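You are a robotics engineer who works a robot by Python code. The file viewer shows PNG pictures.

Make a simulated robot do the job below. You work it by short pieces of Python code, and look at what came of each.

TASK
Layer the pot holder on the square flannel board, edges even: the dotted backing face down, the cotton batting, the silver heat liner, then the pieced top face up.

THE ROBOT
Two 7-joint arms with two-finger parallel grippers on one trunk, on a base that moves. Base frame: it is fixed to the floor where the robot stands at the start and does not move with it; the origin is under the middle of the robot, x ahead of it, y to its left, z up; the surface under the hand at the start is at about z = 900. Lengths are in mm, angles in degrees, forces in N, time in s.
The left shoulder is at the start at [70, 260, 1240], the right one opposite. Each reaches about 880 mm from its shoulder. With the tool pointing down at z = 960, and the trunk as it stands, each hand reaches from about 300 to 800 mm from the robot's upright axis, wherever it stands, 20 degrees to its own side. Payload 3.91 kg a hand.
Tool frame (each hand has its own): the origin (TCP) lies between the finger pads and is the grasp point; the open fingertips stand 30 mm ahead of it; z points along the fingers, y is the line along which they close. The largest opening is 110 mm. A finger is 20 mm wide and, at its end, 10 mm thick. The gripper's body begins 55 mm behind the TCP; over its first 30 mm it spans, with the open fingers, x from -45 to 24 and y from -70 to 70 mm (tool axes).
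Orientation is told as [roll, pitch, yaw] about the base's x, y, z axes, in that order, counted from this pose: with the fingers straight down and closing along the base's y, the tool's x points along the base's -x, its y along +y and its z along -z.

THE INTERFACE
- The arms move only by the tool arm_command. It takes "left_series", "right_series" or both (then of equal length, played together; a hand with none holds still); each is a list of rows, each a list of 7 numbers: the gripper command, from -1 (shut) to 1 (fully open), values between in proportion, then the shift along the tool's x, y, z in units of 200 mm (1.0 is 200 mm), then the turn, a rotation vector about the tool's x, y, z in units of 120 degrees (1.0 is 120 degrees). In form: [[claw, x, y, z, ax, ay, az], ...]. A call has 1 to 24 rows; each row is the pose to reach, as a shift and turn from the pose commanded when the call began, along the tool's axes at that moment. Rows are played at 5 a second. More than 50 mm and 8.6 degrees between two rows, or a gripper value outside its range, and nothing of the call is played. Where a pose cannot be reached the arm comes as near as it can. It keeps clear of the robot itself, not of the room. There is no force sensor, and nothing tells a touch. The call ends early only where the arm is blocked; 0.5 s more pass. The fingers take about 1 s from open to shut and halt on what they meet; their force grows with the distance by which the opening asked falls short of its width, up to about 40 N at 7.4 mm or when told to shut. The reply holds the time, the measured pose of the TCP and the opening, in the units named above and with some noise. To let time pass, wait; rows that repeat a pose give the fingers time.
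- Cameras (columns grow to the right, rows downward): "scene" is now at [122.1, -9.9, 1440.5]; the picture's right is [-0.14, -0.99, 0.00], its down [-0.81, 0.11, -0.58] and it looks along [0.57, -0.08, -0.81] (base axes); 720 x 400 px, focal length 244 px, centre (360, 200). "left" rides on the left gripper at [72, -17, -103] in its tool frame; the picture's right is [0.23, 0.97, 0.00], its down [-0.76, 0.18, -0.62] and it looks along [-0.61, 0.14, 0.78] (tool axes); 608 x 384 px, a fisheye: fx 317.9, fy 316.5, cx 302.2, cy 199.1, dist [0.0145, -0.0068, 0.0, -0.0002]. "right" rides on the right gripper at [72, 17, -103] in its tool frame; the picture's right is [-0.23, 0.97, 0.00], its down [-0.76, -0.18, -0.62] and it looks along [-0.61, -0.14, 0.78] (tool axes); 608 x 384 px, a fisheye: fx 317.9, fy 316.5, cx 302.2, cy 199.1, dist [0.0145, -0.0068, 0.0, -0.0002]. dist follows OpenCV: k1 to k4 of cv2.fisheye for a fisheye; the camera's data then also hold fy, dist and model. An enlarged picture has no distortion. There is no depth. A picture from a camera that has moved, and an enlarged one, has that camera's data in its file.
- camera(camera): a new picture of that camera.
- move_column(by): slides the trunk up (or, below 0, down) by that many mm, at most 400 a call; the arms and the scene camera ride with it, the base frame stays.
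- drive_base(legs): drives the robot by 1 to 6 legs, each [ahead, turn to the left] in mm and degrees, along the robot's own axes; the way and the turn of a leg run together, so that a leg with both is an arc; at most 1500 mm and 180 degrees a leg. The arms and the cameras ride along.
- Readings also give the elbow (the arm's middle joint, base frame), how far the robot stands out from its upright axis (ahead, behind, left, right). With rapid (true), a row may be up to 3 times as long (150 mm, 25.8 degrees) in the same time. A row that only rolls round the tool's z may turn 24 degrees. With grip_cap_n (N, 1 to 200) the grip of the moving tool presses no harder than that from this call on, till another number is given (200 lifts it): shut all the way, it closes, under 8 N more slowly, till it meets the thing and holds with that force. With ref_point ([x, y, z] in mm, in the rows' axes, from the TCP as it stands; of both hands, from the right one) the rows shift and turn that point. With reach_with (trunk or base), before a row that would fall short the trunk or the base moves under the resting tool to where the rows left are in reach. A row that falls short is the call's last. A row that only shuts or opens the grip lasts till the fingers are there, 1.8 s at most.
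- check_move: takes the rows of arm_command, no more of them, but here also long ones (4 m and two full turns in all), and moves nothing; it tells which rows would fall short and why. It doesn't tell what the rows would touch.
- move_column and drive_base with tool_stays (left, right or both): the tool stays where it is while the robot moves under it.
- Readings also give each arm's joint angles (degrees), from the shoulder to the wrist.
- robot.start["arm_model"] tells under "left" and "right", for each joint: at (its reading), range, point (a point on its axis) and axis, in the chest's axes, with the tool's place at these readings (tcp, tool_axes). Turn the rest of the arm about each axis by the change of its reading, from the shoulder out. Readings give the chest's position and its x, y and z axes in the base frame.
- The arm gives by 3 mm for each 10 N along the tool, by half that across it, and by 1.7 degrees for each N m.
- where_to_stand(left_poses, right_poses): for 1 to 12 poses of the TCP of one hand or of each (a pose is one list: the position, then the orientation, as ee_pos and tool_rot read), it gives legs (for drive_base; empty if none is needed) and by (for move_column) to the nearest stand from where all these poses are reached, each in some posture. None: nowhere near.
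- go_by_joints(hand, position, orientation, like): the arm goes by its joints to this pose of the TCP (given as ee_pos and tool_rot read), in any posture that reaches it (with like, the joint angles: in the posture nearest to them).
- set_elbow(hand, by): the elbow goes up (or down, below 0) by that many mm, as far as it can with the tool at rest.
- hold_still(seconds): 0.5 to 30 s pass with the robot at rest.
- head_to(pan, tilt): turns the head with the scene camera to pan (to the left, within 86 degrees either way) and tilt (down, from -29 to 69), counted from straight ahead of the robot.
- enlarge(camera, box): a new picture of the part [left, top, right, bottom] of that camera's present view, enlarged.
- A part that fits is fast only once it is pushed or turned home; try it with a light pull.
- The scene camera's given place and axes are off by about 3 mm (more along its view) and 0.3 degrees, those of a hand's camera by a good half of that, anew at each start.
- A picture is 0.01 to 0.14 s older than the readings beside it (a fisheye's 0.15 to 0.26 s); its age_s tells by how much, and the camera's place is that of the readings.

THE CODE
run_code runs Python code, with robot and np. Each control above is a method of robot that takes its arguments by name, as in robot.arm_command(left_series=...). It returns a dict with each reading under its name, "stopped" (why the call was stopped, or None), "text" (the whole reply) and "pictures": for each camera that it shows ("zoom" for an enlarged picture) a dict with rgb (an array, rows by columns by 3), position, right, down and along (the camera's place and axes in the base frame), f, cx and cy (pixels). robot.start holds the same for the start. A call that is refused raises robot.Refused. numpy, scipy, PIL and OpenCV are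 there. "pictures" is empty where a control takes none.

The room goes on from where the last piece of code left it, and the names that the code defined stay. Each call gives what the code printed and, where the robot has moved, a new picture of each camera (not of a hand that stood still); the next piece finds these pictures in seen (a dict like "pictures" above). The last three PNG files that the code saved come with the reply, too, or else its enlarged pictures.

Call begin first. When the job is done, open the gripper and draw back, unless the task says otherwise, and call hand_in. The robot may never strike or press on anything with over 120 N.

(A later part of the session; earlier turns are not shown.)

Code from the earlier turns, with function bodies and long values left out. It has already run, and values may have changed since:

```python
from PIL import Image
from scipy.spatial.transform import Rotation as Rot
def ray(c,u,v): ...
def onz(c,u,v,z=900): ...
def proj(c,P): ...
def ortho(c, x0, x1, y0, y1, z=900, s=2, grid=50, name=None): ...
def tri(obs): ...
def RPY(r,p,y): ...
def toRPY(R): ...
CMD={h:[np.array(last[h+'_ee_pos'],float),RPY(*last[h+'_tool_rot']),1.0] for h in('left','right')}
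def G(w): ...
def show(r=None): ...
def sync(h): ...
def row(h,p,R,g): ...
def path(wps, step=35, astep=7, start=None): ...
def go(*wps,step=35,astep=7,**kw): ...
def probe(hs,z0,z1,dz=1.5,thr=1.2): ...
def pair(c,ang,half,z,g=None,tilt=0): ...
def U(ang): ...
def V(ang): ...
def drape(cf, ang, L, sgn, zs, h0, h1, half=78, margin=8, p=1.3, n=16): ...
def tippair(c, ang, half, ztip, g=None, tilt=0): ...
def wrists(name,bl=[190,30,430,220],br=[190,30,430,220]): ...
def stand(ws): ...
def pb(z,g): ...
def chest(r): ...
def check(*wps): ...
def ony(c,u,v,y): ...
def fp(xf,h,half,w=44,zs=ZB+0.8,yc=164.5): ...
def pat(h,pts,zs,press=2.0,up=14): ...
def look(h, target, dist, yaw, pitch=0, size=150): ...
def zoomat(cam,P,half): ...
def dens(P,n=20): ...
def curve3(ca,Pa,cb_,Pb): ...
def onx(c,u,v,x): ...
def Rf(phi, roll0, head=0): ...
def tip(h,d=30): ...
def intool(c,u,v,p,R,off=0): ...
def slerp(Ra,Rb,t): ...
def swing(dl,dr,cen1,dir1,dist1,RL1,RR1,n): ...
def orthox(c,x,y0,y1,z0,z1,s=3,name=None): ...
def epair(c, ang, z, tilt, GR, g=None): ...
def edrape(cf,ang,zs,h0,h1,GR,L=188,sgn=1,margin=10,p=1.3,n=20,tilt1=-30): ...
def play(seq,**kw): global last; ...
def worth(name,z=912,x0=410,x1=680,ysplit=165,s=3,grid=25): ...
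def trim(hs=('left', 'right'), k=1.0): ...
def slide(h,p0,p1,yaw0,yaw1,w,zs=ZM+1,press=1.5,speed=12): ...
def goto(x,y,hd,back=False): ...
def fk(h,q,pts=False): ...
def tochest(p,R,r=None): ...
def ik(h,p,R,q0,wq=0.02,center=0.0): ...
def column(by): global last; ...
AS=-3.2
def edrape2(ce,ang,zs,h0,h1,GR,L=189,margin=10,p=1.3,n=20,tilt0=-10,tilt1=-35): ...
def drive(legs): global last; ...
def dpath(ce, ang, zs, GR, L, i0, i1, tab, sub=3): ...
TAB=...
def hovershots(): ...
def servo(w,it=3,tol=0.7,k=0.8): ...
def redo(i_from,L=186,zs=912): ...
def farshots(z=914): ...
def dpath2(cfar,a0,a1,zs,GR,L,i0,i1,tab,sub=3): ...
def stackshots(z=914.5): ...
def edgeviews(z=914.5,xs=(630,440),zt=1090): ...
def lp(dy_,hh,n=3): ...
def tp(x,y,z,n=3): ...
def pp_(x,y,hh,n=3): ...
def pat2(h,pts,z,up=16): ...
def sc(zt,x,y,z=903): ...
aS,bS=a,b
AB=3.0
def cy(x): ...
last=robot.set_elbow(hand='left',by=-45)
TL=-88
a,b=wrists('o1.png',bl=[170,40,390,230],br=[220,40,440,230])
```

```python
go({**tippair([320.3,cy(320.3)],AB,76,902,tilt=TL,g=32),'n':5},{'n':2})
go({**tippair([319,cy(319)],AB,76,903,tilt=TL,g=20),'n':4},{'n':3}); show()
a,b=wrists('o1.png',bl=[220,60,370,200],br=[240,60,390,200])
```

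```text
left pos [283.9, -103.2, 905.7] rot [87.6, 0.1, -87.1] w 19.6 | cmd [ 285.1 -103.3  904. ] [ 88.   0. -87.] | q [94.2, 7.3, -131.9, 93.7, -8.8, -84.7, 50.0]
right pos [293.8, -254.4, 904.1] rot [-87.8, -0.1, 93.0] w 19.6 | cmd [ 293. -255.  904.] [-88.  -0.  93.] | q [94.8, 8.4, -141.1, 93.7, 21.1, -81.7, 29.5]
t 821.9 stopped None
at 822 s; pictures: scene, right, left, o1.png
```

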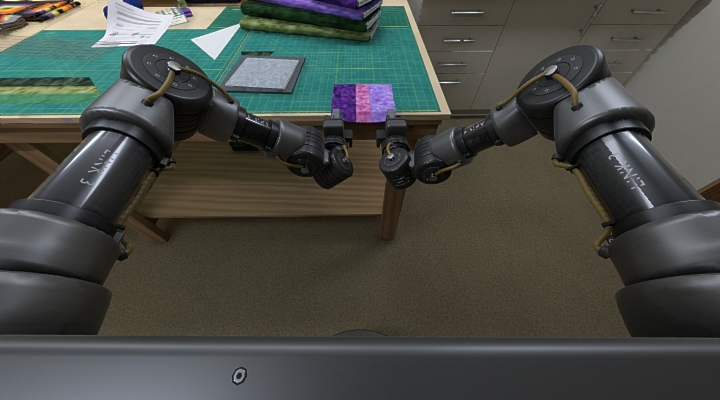

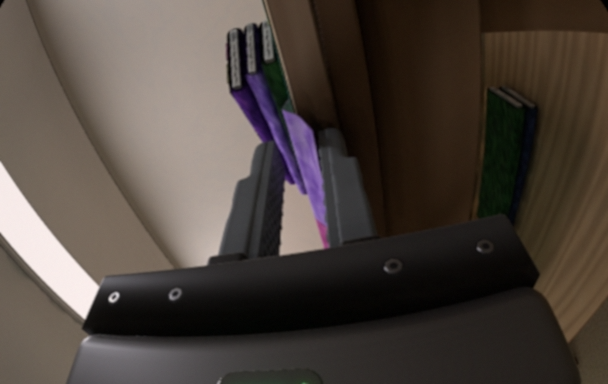

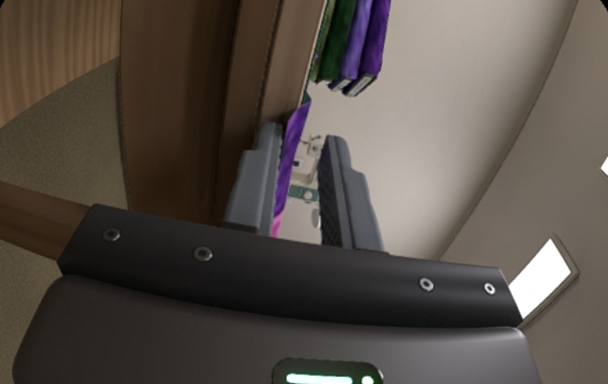

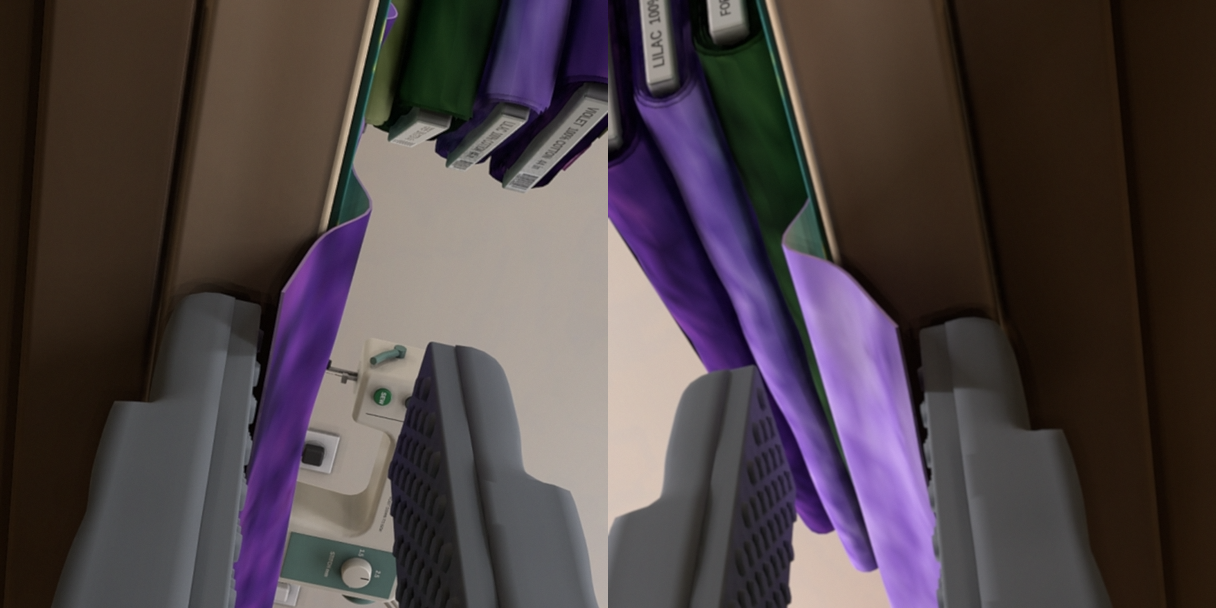

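```python
go({**tippair([318,cy(318)],AB,76,909,tilt=TL,g=12),'n':5},{'n':3}); show()
a,b=wrists('o1.png',bl=[220,60,370,200],br=[240,60,390,200])
```

```text
left pos [282.9, -101.3, 910.6] rot [88.1, 0.2, -87.1] w 11.6 | cmd [ 284.1 -103.3  910. ] [ 88.   0. -87.] | q [94.7, 7.5, -131.6, 94.4, -8.8, -85.2, 49.9]
right pos [292.4, -255.7, 909.6] rot [-87.7, -0.1, 93.0] w 11.7 | cmd [ 292.  -255.1  910. ] [-88.  -0.  93.] | q [95.3, 9.0, -140.4, 94.6, 20.8, -81.8, 29.0]
t 823.6 stopped None
at 824 s; pictures: scene, right, left, o1.png
```

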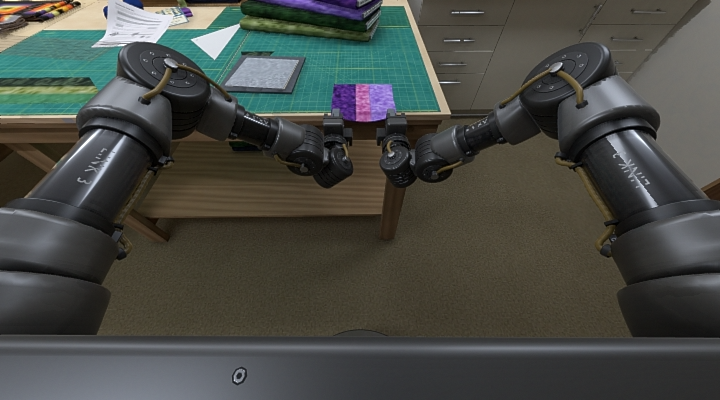

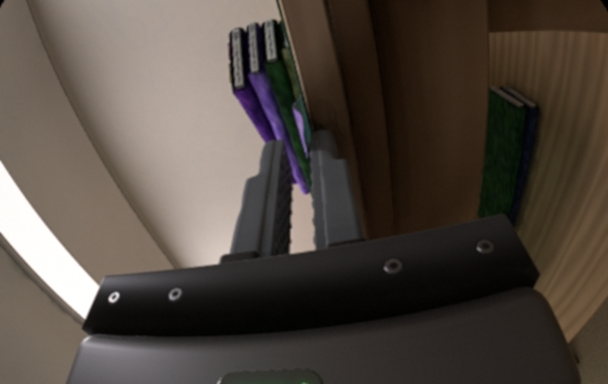

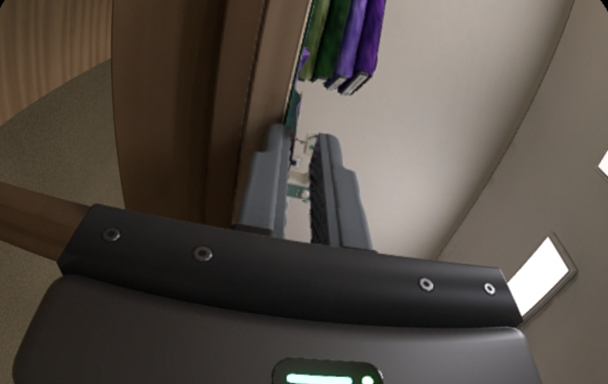

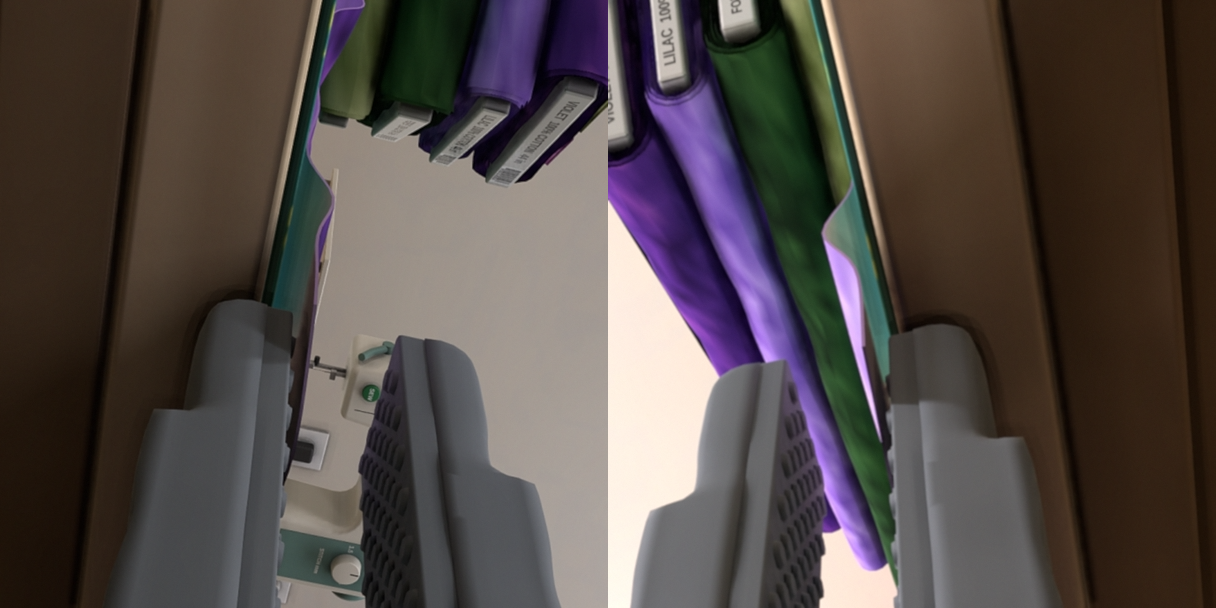

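```python
go({**tippair([318,cy(318)],AB,76,906,tilt=TL,g=0),'n':4},{'n':4}); show()
print(CMD['left'][2] if len(CMD['left'])>2 else None)
go({**tippair([316,cy(316)],AB,76,940,tilt=-80),'step':12,'n':6},{'n':2}); show()
a,b=wrists('o1.png',bl=[220,60,370,200],br=[240,60,390,200])
z=zoomat('scene',[350,-178,920],55); Image.fromarray(z['rgb']).save('o2.png')
```

```text
left pos [283.4, -103.0, 909.3] rot [88.0, 0.2, -87.0] w 1.7 | cmd [ 284.1 -103.3  907. ] [ 88.   0. -87.] | q [94.5, 7.2, -132.1, 94.0, -8.6, -85.1, 50.1]
right pos [292.3, -254.4, 906.6] rot [-87.7, -0.1, 93.0] w 1.3 | cmd [ 292.  -255.1  907. ] [-88.  -0.  93.] | q [95.1, 8.8, -140.6, 94.3, 20.9, -81.8, 29.1]
t 826.1 stopped None
-1.0
left pos [281.3, -102.2, 948.8] rot [80.0, 0.1, -87.3] w 1.7 | cmd [ 282.5 -103.4  945.2] [ 80.   0. -87.] | q [88.3, 17.3, -106.9, 99.2, -20.3, -80.5, 36.2]
right pos [292.8, -256.4, 943.7] rot [-79.9, 0.0, 93.0] w 1.3 | cmd [ 290.5 -255.2  945.2] [-80.   0.  93.] | q [88.0, 20.5, -111.5, 100.1, 0.2, -77.0, 19.7]
t 828.4 stopped None
at 828 s; pictures: scene, right, left, o1.png, o2.png
```

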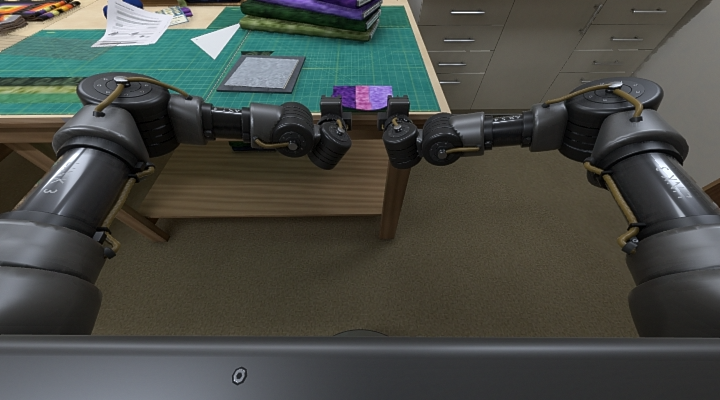

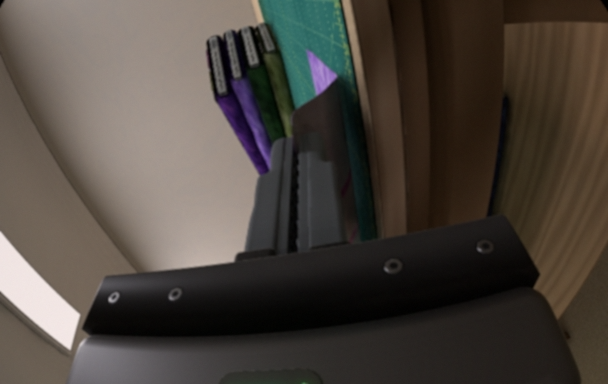

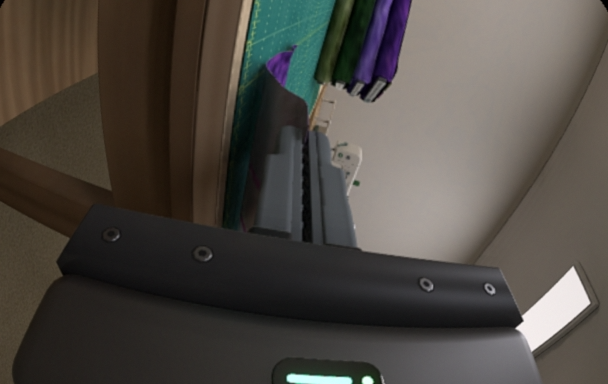

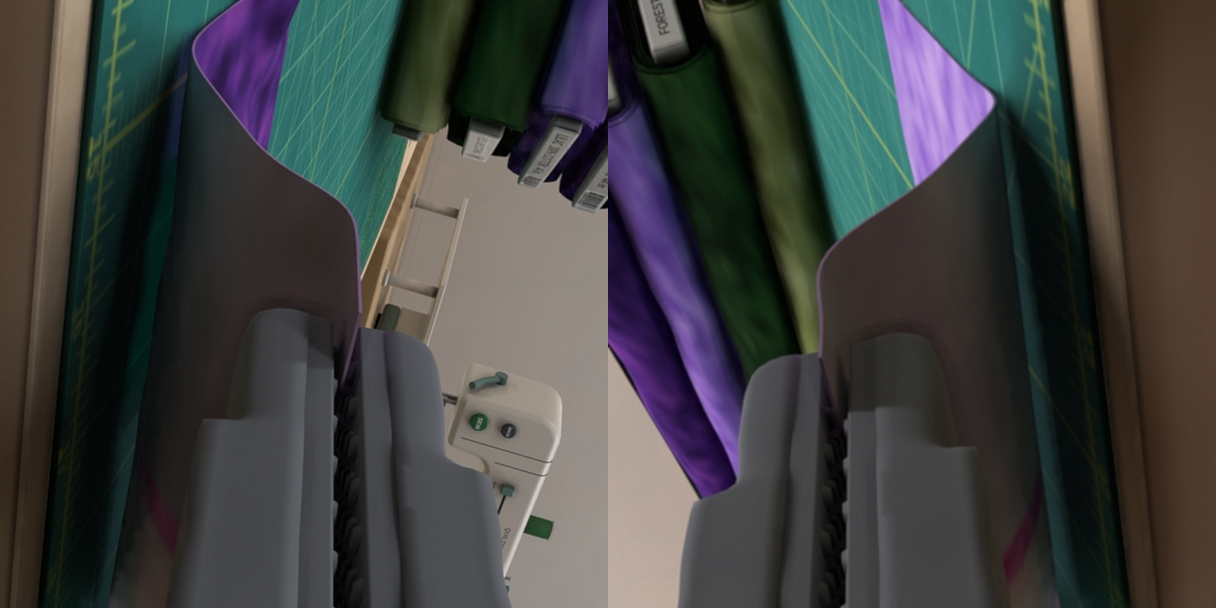

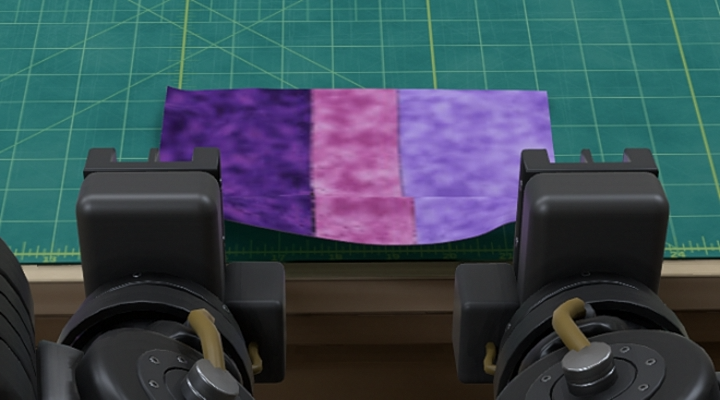

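```python
for h in CMD: sync(h)
wps=[tippair([322,cy(322)],AB,76.7,975,tilt=-62),tippair([328,cy(328)],AB,77,1020,tilt=-50),tippair([328,cy(328)],AB,77,1065,tilt=-42)]
print(check(*wps)[:300])
for w in wps: go(w,step=15,astep=4)
go({'n':2}); show()
z=zoomat('scene',[350,-178,980],70); Image.fromarray(z['rgb']).save('o2.png')
```

```text
every row is in reach
Traceback (most recent call last):
  File "code149", line 5, in <module>
    go({'n':2}); show()
    ~~^^^^^^^^^
  File "code4", line 52, in go
    def go(*wps,step=35,astep=7,**kw): return play(path(wps,step,astep),**kw)
                                              ~~~~^^^^^^^^^^^^^^^^^^^^^^^^^^^
  File "code55", line 4, in play
    n=len(next(iter(seq.values())))
          ~~~~^^^^^^^^^^^^^^^^^^^^
StopIteration
at 834 s; pictures: scene, right, left
```

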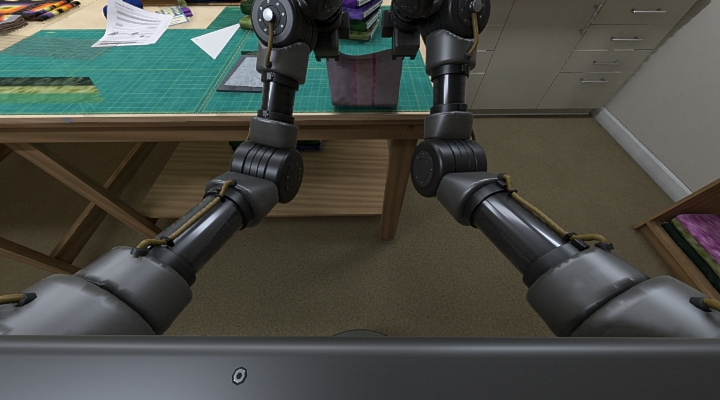

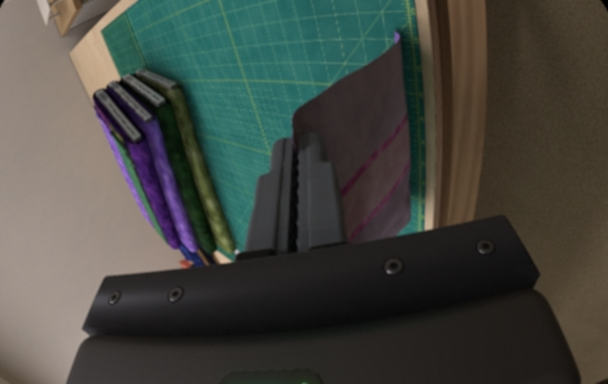

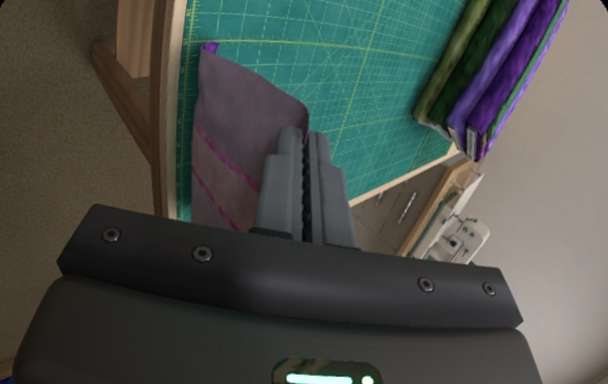

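```python
show(); print({k:v for k,v in last.items() if k not in('text','pictures')})
```

```text
left pos [304.8, -102.0, 1085.3] rot [41.9, -0.2, -86.8] w 1.7 | cmd [ 303.9 -101.3 1087.3] [ 42.   0. -87.] | q [66.1, -13.8, -7.8, 79.5, -32.9, -108.6, -44.5]
right pos [309.8, -253.1, 1088.7] rot [-42.2, -0.3, 92.9] w 1.3 | cmd [ 312.  -255.1 1087.3] [-42.   0.  93.] | q [67.8, -17.5, 5.3, 77.3, -54.9, -111.1, -34.9]
t 833.8 stopped None
{'stopped': None, 'time_s': 833.8, 'left_ee_pos': [304.8, -102.0, 1085.3], 'left_tool_rot': [41.9, -0.2, -86.8], 'left_grip_width': 1.7, 'left_joint angles': [66.1, -13.8, -7.8, 79.5, -32.9, -108.6, -44.5], 'left_elbow': [3.9, -16.8, 998.2], 'right_ee_pos': [309.8, -253.1, 1088.7], 'right_tool_rot': [-42.2, -0.3, 92.9], 'right_grip_width': 1.3, 'right_joint angles': [67.8, -17.5, 5.3, 77.3, -54.9, -111.1, -34.9], 'right_elbow': [12.9, -333.0, 1008.4], "left joints allow a turn about the tool's z of": [150.0, -10.0], "right joints allow a turn about the tool's z of": [0.0, -150.0], 'trunk travel left (down, up)': [-629.0, 311.0], 'robot x, y, heading': [-405.6, -192.8, 2.0], 'stands out': [744.0, 284.0, 329.0, 331.0], 'chest position': [-407.5, -194.4, 1117.9], 'chest axes': [[0.9995, 0.0322, -0.0003], [-0.0322, 0.9995, -0.0001], [0.0003, 0.0001, 1.0]], 'head pan, tilt': [0.1, 53.9]}
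at 834 s; pictures: none, as the robot has not moved
```

```python
column(122)
for i in range(2):
    for h in ('left','right'):
        try:
            last=robot.set_elbow(hand=h,by=130); print(h,last['stopped'],last[h+'_elbow'],last[h+'_joint angles'],last[h+'_ee_pos'],last['chest position'])
        except robot.Refused as e: print('refused',e)
for h in CMD: sync(h)
show()
```

```text
None [-407.1, -194.4, 1241.6]
left None [25.8, 23.6, 1176.3] [77.1, -4.5, -51.3, 69.8, 74.1, -114.8, -114.9] [305.8, -101.9, 1206.3] [-407.0, -194.6, 1243.6]
right None [37.2, -395.7, 1160.2] [74.0, -3.2, -45.1, 75.0, 64.9, -113.0, -112.2] [309.7, -253.1, 1209.3] [-406.7, -195.4, 1241.7]
left None [25.8, 23.6, 1176.3] [77.0, -4.5, -51.2, 69.8, 74.0, -114.7, -114.9] [305.9, -101.9, 1206.5] [-406.7, -195.4, 1241.7]
right None [35.1, -399.5, 1162.2] [74.6, -3.2, -46.3, 74.1, 67.7, -113.6, -114.1] [310.4, -253.9, 1209.6] [-406.6, -195.4, 1242.2]
left pos [305.9, -102.0, 1206.6] rot [41.6, -0.2, -86.9] w 1.7 | cmd [ 305.9 -102.  1206.6] [ 41.6  -0.2 -86.9] | q [77.0, -4.5, -51.2, 69.8, 74.0, -114.7, -114.9]
right pos [310.4, -253.9, 1209.6] rot [-41.8, -0.2, 93.0] w 1.3 | cmd [ 310.4 -253.9 1209.6] [-41.8  -0.2  93. ] | q [74.6, -3.2, -46.3, 74.1, 67.7, -113.6, -114.1]
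t 842.2 stopped None
at 842 s; pictures: scene, right, left
```

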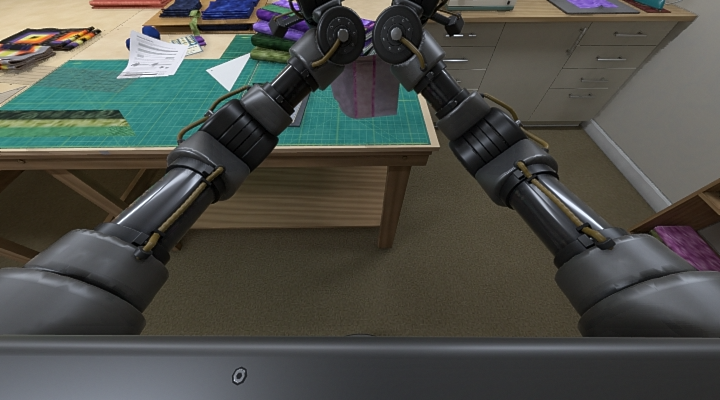

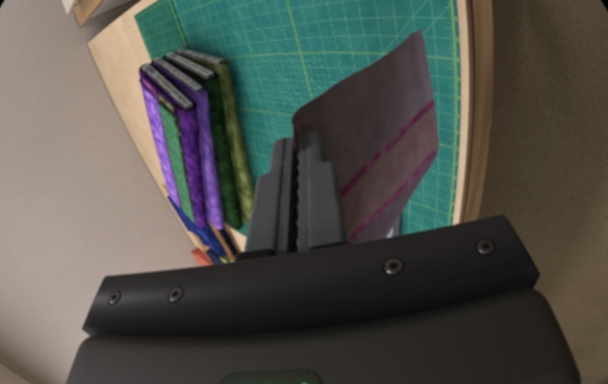

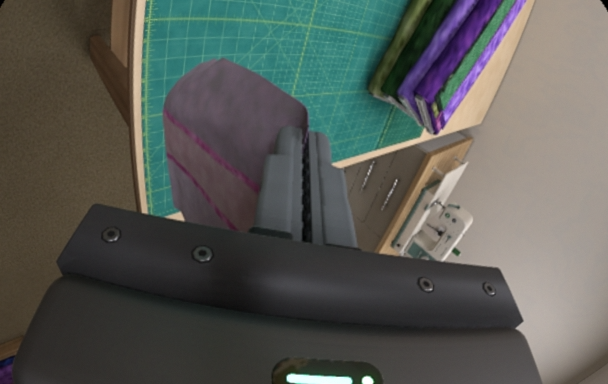

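```python
AM=robot.start['arm_model']
def fk(h,q):
    m=AM[h]; R=np.eye(3); t=np.zeros(3); pts=[]; axs=[]
    for i in range(7):
        p=R@np.array(m['point'][i])+t; ax=R@np.array(m['axis'][i]); ax/=np.linalg.norm(ax); pts.append(p); axs.append(ax)
        Ri=Rot.from_rotvec(ax*np.radians(q[i]-m['at'][i])).as_matrix()
        R=Ri@R; t=Ri@(t-p)+p
    return R@np.array(m['tcp'])+t, R@np.array(m['tool_axes']).T, pts, axs
def jac(h,q):
    p,R,pts,axs=fk(h,q); return np.array([[*(np.cross(a,p-o)/300),*a] for a,o in zip(axs,pts)]).T,p,R,pts
def ik(h,q,P,Rt,it=30):
    q=np.array(q,float)
    for _ in range(it):
        J,p,R,pts=jac(h,q); e=np.r_[(P-p)/300,Rot.from_matrix(Rt@R.T).as_rotvec()]
        if np.linalg.norm(e)<1e-5: break
        dq=J.T@np.linalg.solve(J@J.T+1e-5*np.eye(6),e); dq*=min(1,0.15/np.abs(dq).max()); q+=np.degrees(dq)
    return q
def selfmotion(h,q,sgn,n=200):
    P,Rt,_,_=fk(h,q); out=[]; prev=None; lo,hi=np.array(AM[h]['range']).T
    for k in range(n):
        J,p,R,pts=jac(h,q); N=np.linalg.svd(J)[2][-1]
        if prev is None: N=N*np.sign(-N[2])*sgn
        elif N@prev<0: N=-N
        prev=N; q=ik(h,q+4*N,P,Rt); out.append((q.copy(),pts[3].copy(),np.minimum(q-lo,hi-q).min()))
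    return out
for h in ('left','right'):
    q=np.array(last[h+'_joint angles']); P,Rt,pts,_=fk(h,q); print(h,P,pts[3])
    for (dx,dz,dt) in [(0,0,0),(0,-100,-15),(-50,-130,-20),(-50,-170,-25),(-80,-130,-10),(-30,-200,-30)]:
        qq=q.copy()
        for s in np.linspace(0,1,11)[1:]:
            qq=ik(h,qq,P+s*np.array([dx,0,dz]),Rot.from_rotvec([0,np.radians(dt*s),0]).as_matrix()@Rt)
        sm=selfmotion(h,qq,1,70)
        print((dx,dz,dt),qq.round(0))
        print('   ',[(int(e[2]),int(m)) for _,e,m in sm[::5]])
```

```text
left [714.7  69.9 -35.6] [439.9 206.5 -65.3]
(0, 0, 0) [  77.   -4.  -51.   70.   74. -115. -115.]
    [(-65, 0), (-43, -6), (-18, -17), (5, -26), (26, -39), (44, -51), (56, -64), (61, -77), (54, -90), (32, -98), (9, -94), (5, -83), (12, -70), (22, -58)]
(0, -100, -15) [  55.   -8.  -43.   83.   75.  -82. -121.]
    [(-195, 10), (-197, 20), (-200, 22), (-204, 24), (-206, 25), (-206, 26), (-204, 26), (-198, 26), (-189, 26), (-175, 25), (-156, 13), (-129, 5), (-93, 3), (-53, 5)]
(-50, -130, -20) [  61.    7.  -75.   96.   88.  -90. -102.]
    [(-178, -7), (-171, -21), (-145, -30), (-104, -36), (-62, -42), (-23, -49), (11, -55), (37, -62), (53, -68), (59, -76), (53, -83), (39, -89), (18, -96), (-5, -102)]
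(-50, -170, -25) [  42.    1.  -56.   97.   71.  -69. -105.]
    [(-268, 12), (-242, 14), (-218, 22), (-200, 33), (-187, 32), (-178, 32), (-169, 32), (-162, 32), (-153, 32), (-142, 32), (-127, 33), (-105, 21), (-73, 14), (-31, 12)]
(-80, -130, -10) [  69.   11.  -84.  101.   81. -108.  -86.]
    [(-131, 0), (-95, -14), (-55, -26), (-14, -37), (24, -47), (55, -57), (77, -66), (87, -75), (85, -84), (73, -93), (52, -102), (26, -109), (-1, -116), (-30, -123)]
(-30, -200, -30) [  32.   -5.  -41.   93.   51.  -52. -101.]
    [(-306, 19), (-289, 26), (-263, 29), (-231, 32), (-199, 38), (-169, 39), (-144, 38), (-121, 37), (-101, 37), (-81, 37), (-61, 38), (-38, 36), (-11, 32), (18, 23)]
right [714.3 -82.  -34. ] [ 438.5 -216.6  -79.2]
(0, 0, 0) [  75.   -3.  -46.   74.   68. -114. -114.]
    [(-79, 0), (-57, -4), (-32, -13), (-6, -23), (17, -34), (39, -46), (56, -59), (68, -71), (71, -84), (64, -96), (40, -106), (13, -107), (-1, -100), (0, -88)]
(0, -100, -15) [  53.   -6.  -40.   87.   70.  -83. -121.]
    [(-205, 16), (-209, 20), (-213, 23), (-216, 24), (-217, 25), (-216, 26), (-213, 26), (-205, 26), (-194, 26), (-178, 20), (-155, 9), (-124, 4), (-86, 4), (-44, 8)]
(-50, -130, -20) [  55.    7.  -66.  100.   80.  -87. -105.]
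    [(-205, 6), (-209, 21), (-213, 27), (-218, 27), (-222, 27), (-224, 27), (-225, 27), (-223, 27), (-219, 27), (-212, 22), (-202, 8), (-187, -4), (-161, -11), (-120, -8)]
(-50, -170, -25) [  39.    1.  -49.  100.   64.  -68. -108.]
    [(-283, 19), (-260, 22), (-237, 29), (-217, 36), (-202, 35), (-188, 34), (-176, 34), (-164, 34), (-150, 34), (-133, 35), (-109, 32), (-78, 24), (-37, 20), (7, 20)]
(-80, -130, -10) [  64.   13.  -76.  104.   75. -106.  -89.]
    [(-158, 6), (-124, -8), (-84, -21), (-42, -33), (0, -43), (36, -53), (66, -62), (85, -72), (92, -81), (86, -90), (70, -98), (46, -107), (18, -114), (-11, -121)]
(-30, -200, -30) [  29.   -6.  -34.   96.   44.  -51. -105.]
    [(-315, 18), (-301, 26), (-277, 32), (-246, 37), (-213, 41), (-180, 42), (-149, 41), (-122, 40), (-96, 39), (-72, 40), (-47, 38), (-21, 33), (7, 26), (38, 17)]
at 842 s; pictures: none, as the robot has not moved
```

```python
column(150)
for h in CMD: sync(h)
cz=last['chest position'][2]
def hold(n=2): go({'left':dict(d=[0,0,0]),'right':dict(d=[0,0,0]),'n':n})
go(pair([300,-178],AB,76.7,cz-85,tilt=-50),step=15,astep=3); show()
go(pair([295,-178],AB,76.7,cz-135,tilt=-58),step=15,astep=3); show()
go(pair([275,-179],AB,76.7,cz-225,tilt=-68),step=15,astep=3); hold(); show()
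print(last['left_elbow'],last['right_elbow'],last['chest position'])
```

```text
None [-406.4, -194.4, 1390.0]
left pos [294.3, -102.8, 1305.9] rot [50.1, -0.2, -86.8] w 1.7 | cmd [ 296.  -101.4 1305. ] [ 50.   0. -87.] | q [67.1, -0.6, -54.5, 83.5, 70.0, -103.9, -105.3]
right pos [303.3, -254.7, 1305.2] rot [-50.2, 0.0, 93.1] w 1.3 | cmd [ 304.  -254.6 1305. ] [-50.   0.  93.] | q [63.9, -0.5, -48.1, 86.0, 65.1, -101.6, -107.9]
t 846.1 stopped None
left pos [290.2, -103.6, 1256.4] rot [58.4, 0.0, -86.7] w 1.7 | cmd [ 291.  -101.4 1255. ] [ 58.  -0. -87.] | q [57.4, 0.9, -55.7, 89.9, 67.4, -89.0, -100.9]
right pos [297.4, -254.8, 1256.0] rot [-58.0, 0.0, 93.1] w 1.3 | cmd [ 299.  -254.6 1255. ] [-58.   0.  93.] | q [53.5, -0.7, -47.3, 91.8, 65.3, -86.6, -108.9]
t 847.3 stopped None
left pos [270.2, -103.6, 1166.5] rot [68.0, -0.2, -86.7] w 1.7 | cmd [ 271.  -102.4 1165. ] [ 68.   0. -87.] | q [41.1, 2.6, -55.8, 94.0, 60.4, -65.1, -93.7]
right pos [278.8, -253.3, 1165.2] rot [-68.1, 0.0, 93.1] w 1.3 | cmd [ 279.  -255.6 1165. ] [-68.   0.  93.] | q [33.3, -2.9, -39.6, 96.7, 49.4, -59.9, -102.9]
t 849.7 stopped None
[-83.2, 68.4, 1116.8] [-104.5, -405.5, 1087.7] [-408.1, -194.5, 1389.3]
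at 850 s; pictures: scene, right, left
```

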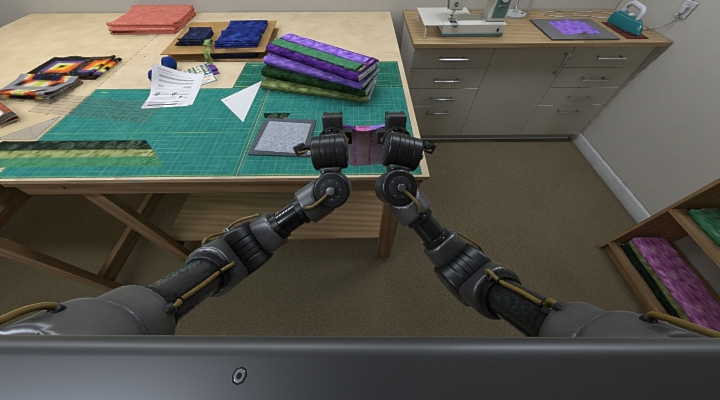

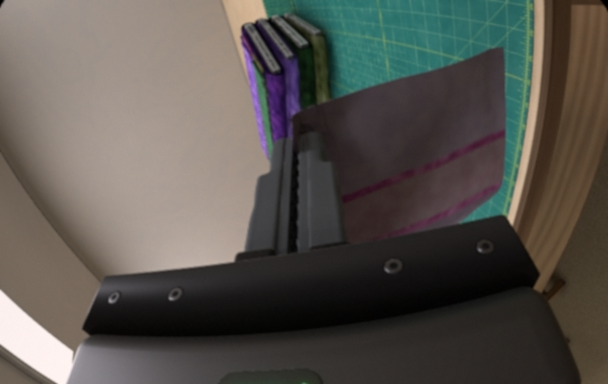

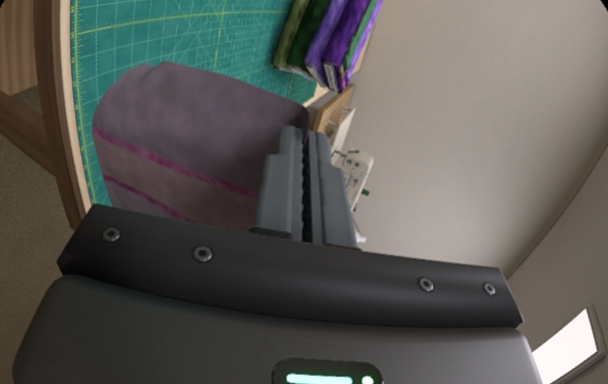

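```python
for i in range(3):
    for h in ('left','right'):
        by=min(120,last['chest position'][2]+45-last[h+'_elbow'][2])
        if by<8: continue
        try:
            last=robot.set_elbow(hand=h,by=float(by)); print(h,last['stopped'],last[h+'_elbow'],last[h+'_joint angles'],last[h+'_ee_pos'],last['chest position'])
        except robot.Refused as e: print('refused',e)
for h in CMD: sync(h)
show()
```

```text
left None [-20.3, 175.8, 1228.8] [63.6, 19.7, -84.2, 98.4, 15.1, -79.0, -19.7] [270.5, -102.4, 1165.0] [-406.7, -193.3, 1390.9]
right None [-11.7, -548.6, 1201.1] [57.8, 20.6, -77.3, 99.0, 20.8, -74.7, -32.6] [278.7, -253.7, 1165.3] [-407.1, -193.8, 1391.5]
left None [26.0, 139.7, 1354.9] [85.4, 13.7, -100.0, 95.0, -55.3, -72.2, 64.2] [269.0, -103.2, 1165.8] [-406.1, -194.9, 1389.0]
right None [30.7, -547.9, 1322.4] [79.1, 20.7, -94.8, 98.2, -33.3, -73.0, 36.3] [278.7, -253.6, 1165.2] [-406.2, -195.5, 1391.4]
left None [31.0, 79.5, 1430.3] [98.8, 4.2, -122.0, 94.3, -59.3, -61.8, 91.4] [269.1, -103.1, 1165.6] [-406.7, -195.8, 1389.8]
right None [50.8, -471.4, 1434.3] [99.2, 8.2, -123.3, 96.7, -49.5, -62.2, 81.6] [278.9, -253.4, 1165.3] [-407.6, -194.2, 1390.1]
left pos [269.3, -102.8, 1165.5] rot [68.2, -0.1, -87.2] w 1.7 | cmd [ 269.3 -102.8 1165.5] [ 68.2  -0.1 -87.2] | q [98.7, 4.2, -122.2, 94.3, -58.7, -61.9, 91.0]
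right pos [278.9, -253.4, 1165.3] rot [-68.0, 0.0, 93.1] w 1.3 | cmd [ 278.9 -253.4 1165.3] [-68.    0.   93.1] | q [99.2, 8.2, -123.3, 96.7, -49.5, -62.2, 81.6]
t 859.7 stopped None
at 860 s; pictures: scene
```

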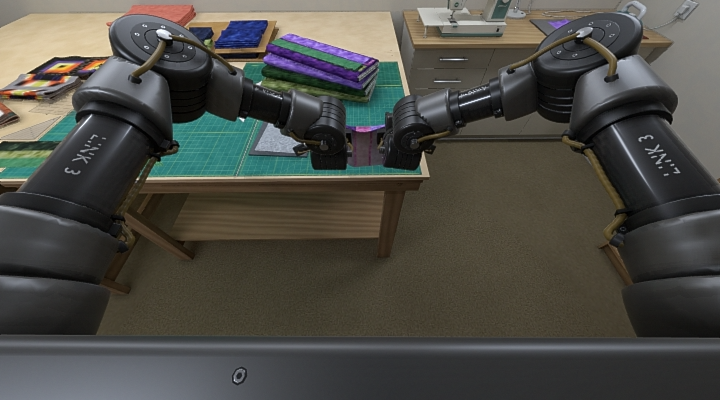

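```python
p,hd=chest(last); hd=np.degrees(hd); cz=p[2]
for r_,zr,t in [(670,-205,-48),(630,-165,-27),(560,-105,-3)]:
    go(pair(p[:2]+r_*U(hd)+8*V(hd),AB if r_>600 else hd,76.7,cz+zr,tilt=t),step=18,astep=4); hold(1); show()
column(1240-last['chest position'][2]); hold(2)
for h in CMD: sync(h)
show()
a=robot.camera(camera='scene')['pictures']['scene']
z=zoomat('scene',[*(p[:2]+560*U(hd)),1030],90); Image.fromarray(z['rgb']).save('o2.png')
```

```text
left pos [258.2, -90.2, 1186.1] rot [48.1, 0.3, -86.6] w 1.7 | cmd [ 257.8  -88.  1185.1] [ 48.   0. -87.] | q [104.3, 8.7, -114.8, 93.7, -63.1, -35.2, 85.0]
right pos [265.3, -242.6, 1184.2] rot [-48.2, 0.1, 93.1] w 1.3 | cmd [ 265.8 -241.2 1185.1] [-48.   0.  93.] | q [103.3, 8.6, -113.5, 92.8, -61.3, -35.7, 81.3]
t 862.1 stopped None
left pos [219.0, -90.4, 1226.1] rot [27.0, 0.3, -86.7] w 1.7 | cmd [ 217.8  -89.3 1225.1] [ 27.   0. -87.] | q [109.4, 9.7, -106.8, 89.6, -72.7, -7.4, 81.0]
right pos [225.1, -244.9, 1225.1] rot [-27.0, 0.1, 93.1] w 1.3 | cmd [ 225.8 -242.5 1225.1] [-27.   0.  93.] | q [108.6, 8.8, -105.7, 88.5, -72.4, -7.8, 78.4]
t 864.2 stopped None
left pos [150.8, -94.5, 1286.5] rot [3.3, 0.4, -87.7] w 1.7 | cmd [ 149.4  -91.5 1285.1] [  3.    0.  -88.2] | q [123.3, 6.2, -116.5, 86.5, -69.3, 31.1, 79.3]
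right pos [153.6, -248.0, 1286.2] rot [-3.1, -0.1, 91.6] w 1.3 | cmd [ 154.3 -244.8 1285.1] [-3.   0.  91.8] | q [122.7, 5.2, -115.3, 85.7, -69.9, 31.1, 79.7]
t 866.9 stopped None
None [-407.1, -194.8, 1239.9]
left pos [150.2, -92.8, 1133.0] rot [3.3, 0.4, -87.7] w 1.7 | cmd [ 150.2  -92.8 1133. ] [  3.3   0.4 -87.7] | q [123.3, 6.2, -116.8, 86.6, -69.0, 31.1, 79.5]
right pos [154.5, -248.1, 1134.0] rot [-3.1, -0.1, 91.6] w 1.3 | cmd [ 154.5 -248.1 1134. ] [-3.1 -0.1 91.6] | q [123.0, 5.1, -115.9, 85.9, -69.1, 31.3, 80.0]
t 869.8 stopped None
at 870 s; pictures: scene, right, left, o2.png
```

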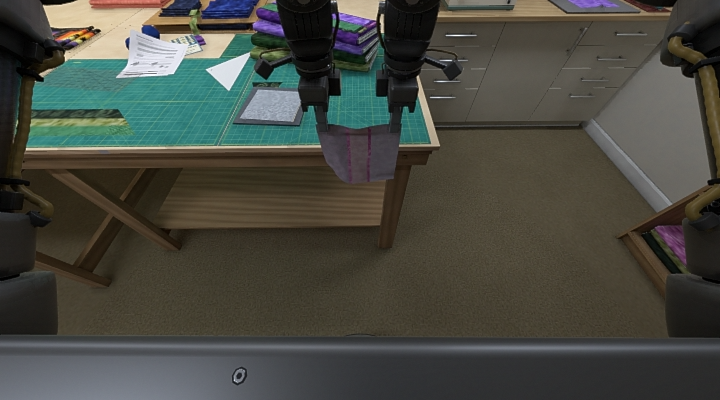

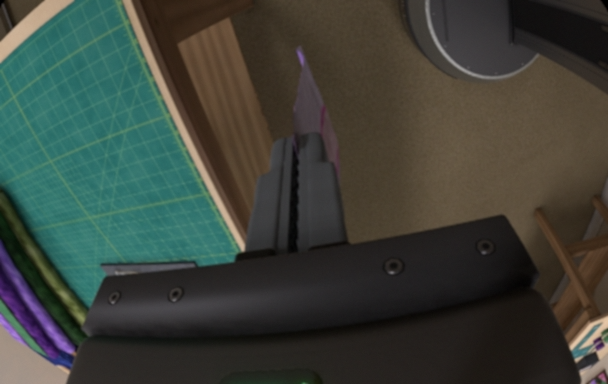

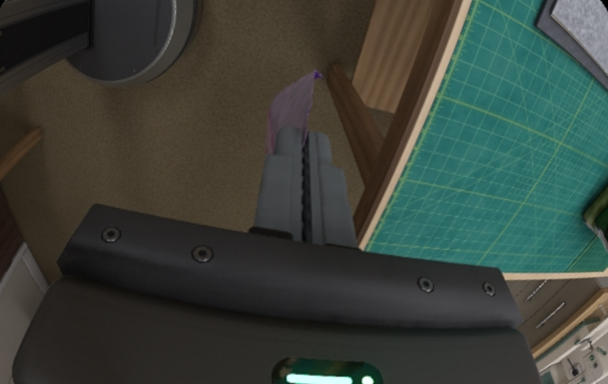

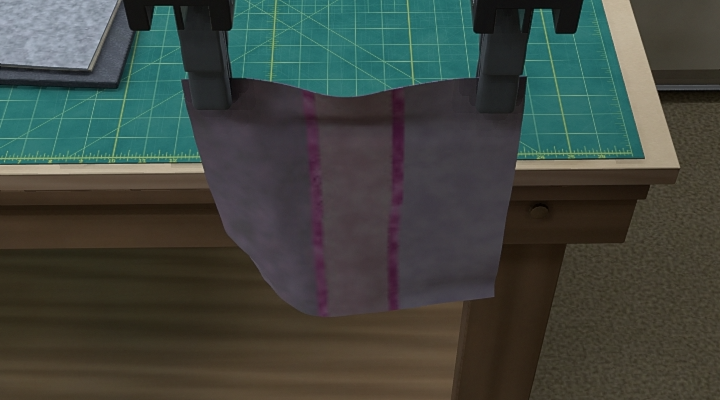

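```python
go({'left':dict(d=[0,0,25]),'right':dict(d=[0,0,25]),'n':3},{'n':1})
goto(30,182,-3)
trim(); show()
z=zoomat('scene',[590,160,1020],110); Image.fromarray(z['rgb']).save('o2.png')
a,b=wrists('o1.png',bl=[220,20,380,190],br=[230,20,390,190])
```

```text
[[0, 38.95757269668064], [576.7782676211024, 0], [0, -43.802781530113975]]
None [22.9, 184.4, -2.3] [24.4, 187.9, 1240.1]
trim left [ 0.7 -1.2 -0.6]
trim right [-0.7 -2.1  1.6]
left pos [587.4, 249.6, 1157.9] rot [3.1, -0.1, -92.1] w 1.7 | cmd [ 587.5  249.6 1158.5] [  3.2  -0.3 -92. ] | q [125.5, 6.1, -116.1, 84.7, -70.9, 34.1, 77.1]
right pos [577.4, 93.9, 1158.8] rot [-3.1, 0.2, 87.7] w 1.3 | cmd [ 578.4   93.3 1158.2] [-3.1  0.3 87.6] | q [125.3, 4.5, -115.3, 84.0, -71.4, 34.2, 78.0]
t 881.0 stopped None
at 881 s; pictures: scene, right, left, o2.png, o1.png
```

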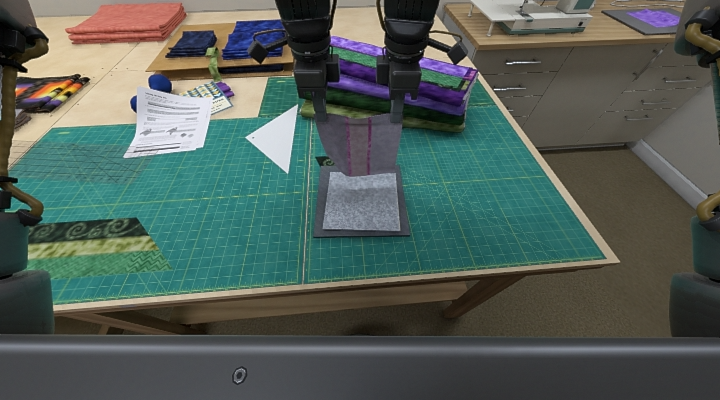

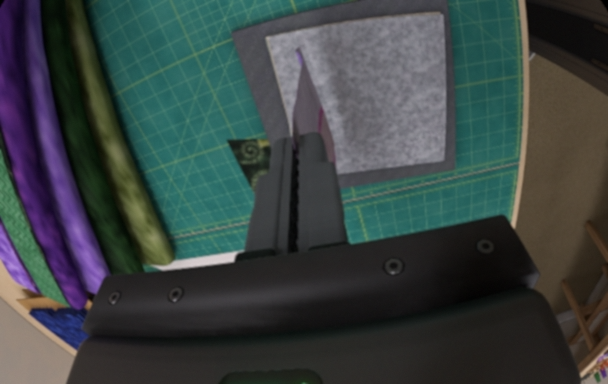

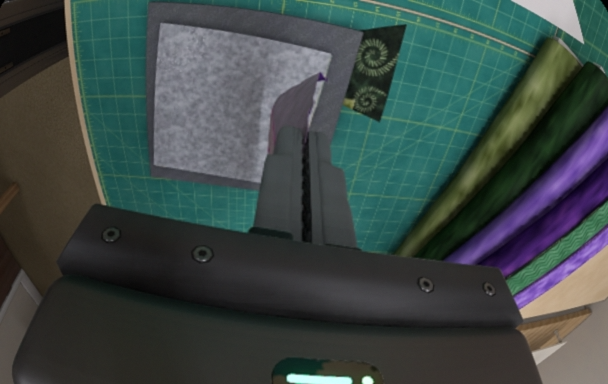

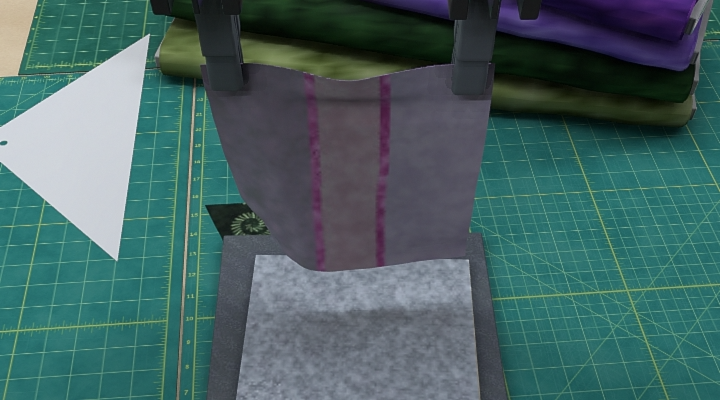

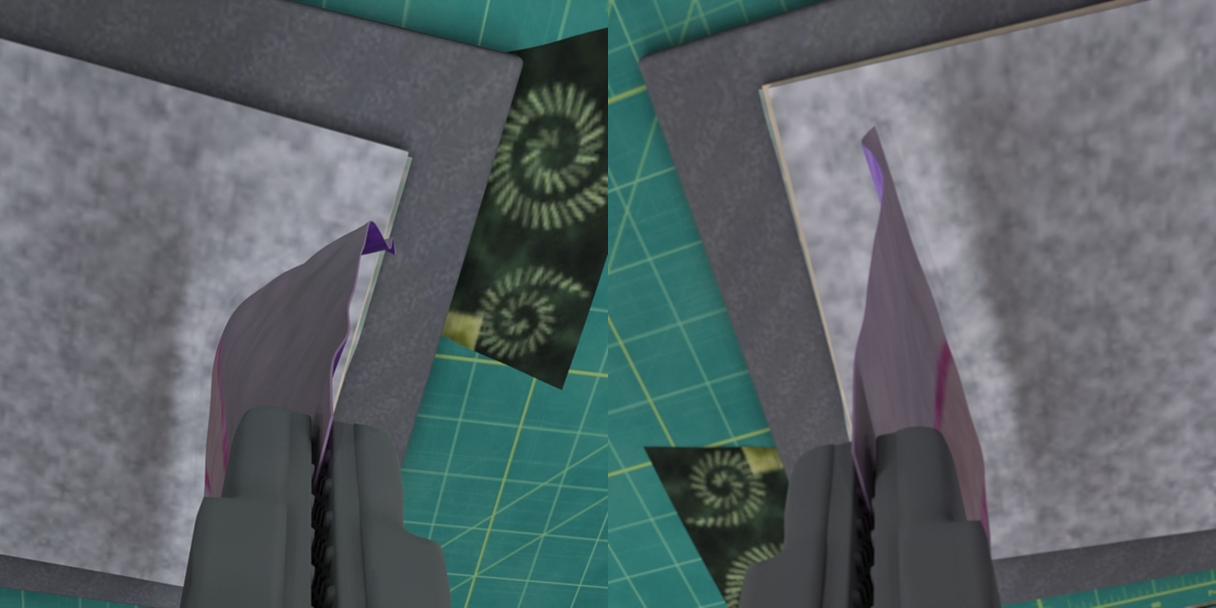

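```python
def toolpt(c,u,v,h,off=0):
    P=np.array(last[h+'_ee_pos']); R=RPY(*last[h+'_tool_rot']); d=ray(c,u,v); o=np.array(c['position'])
    n=R[:,1]; t=((P+off*n-o)@n)/(d@n); return R.T@(o+t*d-P)
zl=zoomat('scene',np.array(last['left_ee_pos'])+[0,0,-22],22); zr=zoomat('scene',np.array(last['right_ee_pos'])+[0,0,-22],22)
Image.fromarray(np.vstack([zl['rgb'],zr['rgb']])).save('o1.png')
print(toolpt(z,203,65,'left'),toolpt(z,494,63,'right'))
```

```text
[10.3  0.  18. ] [15.8 -0.  14.5]
at 881 s; pictures: o1.png
```

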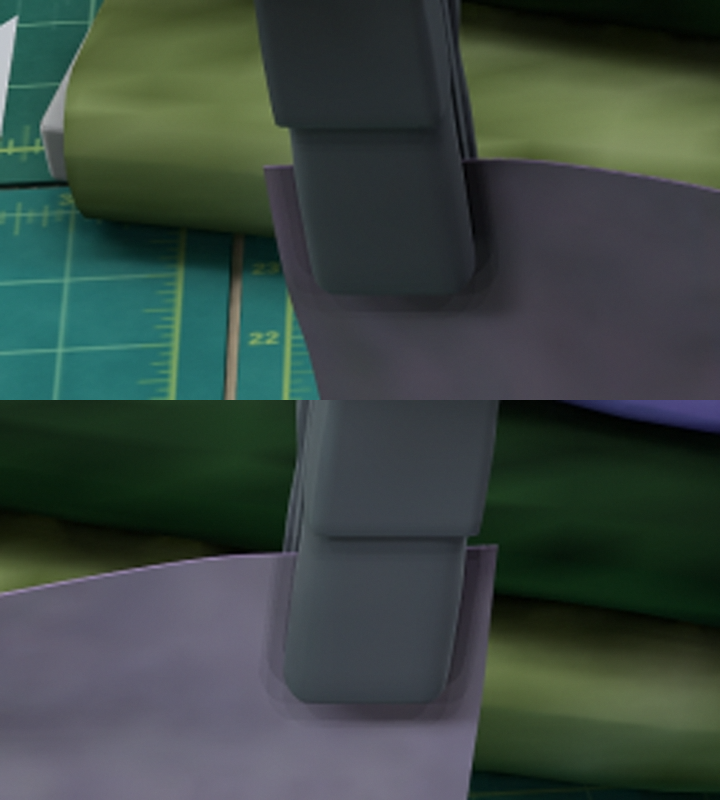

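```python
from scipy.integrate import solve_bvp
print(TAB)
def shape(Lf,H,th1,c=13.):
    B=c**3
    def f(s,y,p): return np.vstack([y[1],(H*np.sin(y[0])-(s-p[0])*np.cos(y[0]))/B,np.cos(y[0]),np.sin(y[0])])
    def bc(a,b,p): return np.array([a[0],a[1],a[2],a[3],b[0]-th1])
    s=np.linspace(0,Lf,80); y=np.zeros((4,80)); y[0]=th1*(1-np.exp(-(s/25)**2)); y[1]=np.gradient(y[0],s); y[2]=s*.3; y[3]=s*.8
    r=solve_bvp(f,bc,s,y,p=[15.],max_nodes=5000); return r.y[2,-1],r.y[3,-1],r.p[0],r.success
Lt=185.; dep=14
for c in (12.,16.):
  print('c',c)
  for ly,tl in [(0,-2),(15,-4),(35,-7),(60,-11),(85,-16),(105,-22),(120,-28),(130,-32)]:
    H=0.2*(ly+15); th=np.radians(90+tl); x,zz,R0,ok=shape(Lt-dep-ly,H,th,c)
    print(ly,tl,round(ly+x+dep*np.cos(th),1),round(zz+dep*np.sin(th),1),round(R0,1),ok)
GR={'left':(79.2,18,0),'right':(-79.2,14.5,0)}; ZS=917.5; cfar=np.array([627.5,156.])
for tl in (-20,-26,-32,-38):
    print(tl,check(epair(cfar,-3.3,ZS+192,0,GR),epair(cfar-100*U(AS),-3.3,ZS+105,-12,GR),epair(cfar-172*U(AS),-3.3,ZS+30,tl,GR),epair(cfar-200*U(AS),-3.3,ZS+45,tl,GR))[:260])
```

```text
[(0, 186, 10), (15, 184.5, 10), (32, 181, 8), (52, 173, 4), (75, 158, 0), (100, 133, -4), (122, 104, -8), (143, 74, -12), (160, 50, -16), (171, 34, -18), (178, 24, -19)]
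c 12.0
0 -2 32.7 169.0 13.0 True
15 -4 54.7 152.2 11.9 True
35 -7 82.0 129.6 10.7 True
60 -11 113.0 101.3 9.6 True
85 -16 139.8 73.3 8.7 True
105 -22 157.7 51.8 8.1 True
120 -28 168.1 36.8 7.7 True
130 -32 173.0 28.2 7.5 True
c 16.0
0 -2 40.0 164.2 17.8 True
15 -4 61.3 147.5 16.6 True
35 -7 87.9 125.0 15.3 True
60 -11 117.9 97.0 13.9 True
85 -16 143.6 69.4 12.7 True
105 -22 160.2 48.4 12.0 True
120 -28 169.4 34.5 11.6 True
130 -32 173.5 26.9 11.6 True
Traceback (most recent call last):
  File "code158", line 17, in <module>
    print(tl,check(epair(cfar,-3.3,ZS+192,0,GR),epair(cfar-100*U(AS),-3.3,ZS+105,-12,GR),epair(cfar-172*U(AS),-3.3,ZS+30,tl,GR),epair(cfar-200*U(AS),-3.3,ZS+45,tl,GR))[:260])
                   ~~~~~^^^^^^^^^^^^^^^^^^^^^^^
  File "code52", line 7, in epair
    R=T@Rot.from_rotvec(u*np.radians(rot)).as_matrix()@RPY(0,0,(-90 if h=='left' else 90)+ang)
                                                       ~~~^^^^^^^^^^^^^^^^^^^^^^^^^^^^^^^^^^^^
  File "code4", line 5, in RPY
    def RPY(r,p,y): return Rot.from_euler('xyz',[r,p,y],degrees=True).as_matrix()@R0
                           ~~~~~~~~~~~~~~~~~~~~~~~~~~~~~~~~~~~~~~~~~~~~~~~~~~~~~~^~~
ValueError: matmul: Input operand 1 does not have enough dimensions (has 0, gufunc core with signature (n?,k),(k,m?)->(n?,m?) requires 1)
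at 881 s; pictures: none, as the robot has not moved
```

```python
R0=np.diag([-1.,1.,-1.])
print(np.round(RPY(*last['left_tool_rot'])-CMD['left'][1],3))
for tl in (-20,-26,-32,-38):
    print(tl,check(epair(cfar,-3.3,ZS+192,0,GR),epair(cfar-100*U(AS),-3.3,ZS+105,-12,GR),epair(cfar-172*U(AS),-3.3,ZS+30,tl,GR),epair(cfar-200*U(AS),-3.3,ZS+45,tl,GR))[:360])
```

```text
[[ 0.  0. -0.]
 [-0. -0.  0.]
 [ 0. -0. -0.]]
-20 every row is in reach
-26 left hand would fall short: row 4 (row 4: the arm would meet the other arm; short by 25.0 mm and 0.0 degrees; another posture of the arm reaches the last pose; with reach_with the robot looks for a place from which the rows are in reach)
-32 left hand would fall short: row 3, 4 (row 3: the arm would meet the other arm; short by 18.0 mm and 3.0 degrees; another posture of the arm reaches the last pose; with reach_with the robot looks for a place from which the rows are in reach)
-38 left hand would fall short: row 3, 4 (row 3: the arm would meet the other arm; short by 33.0 mm and 8.0 degrees; another posture of the arm reaches the last pose; with reach_with the robot looks for a place from which the rows are in reach)
at 881 s; pictures: scene
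```

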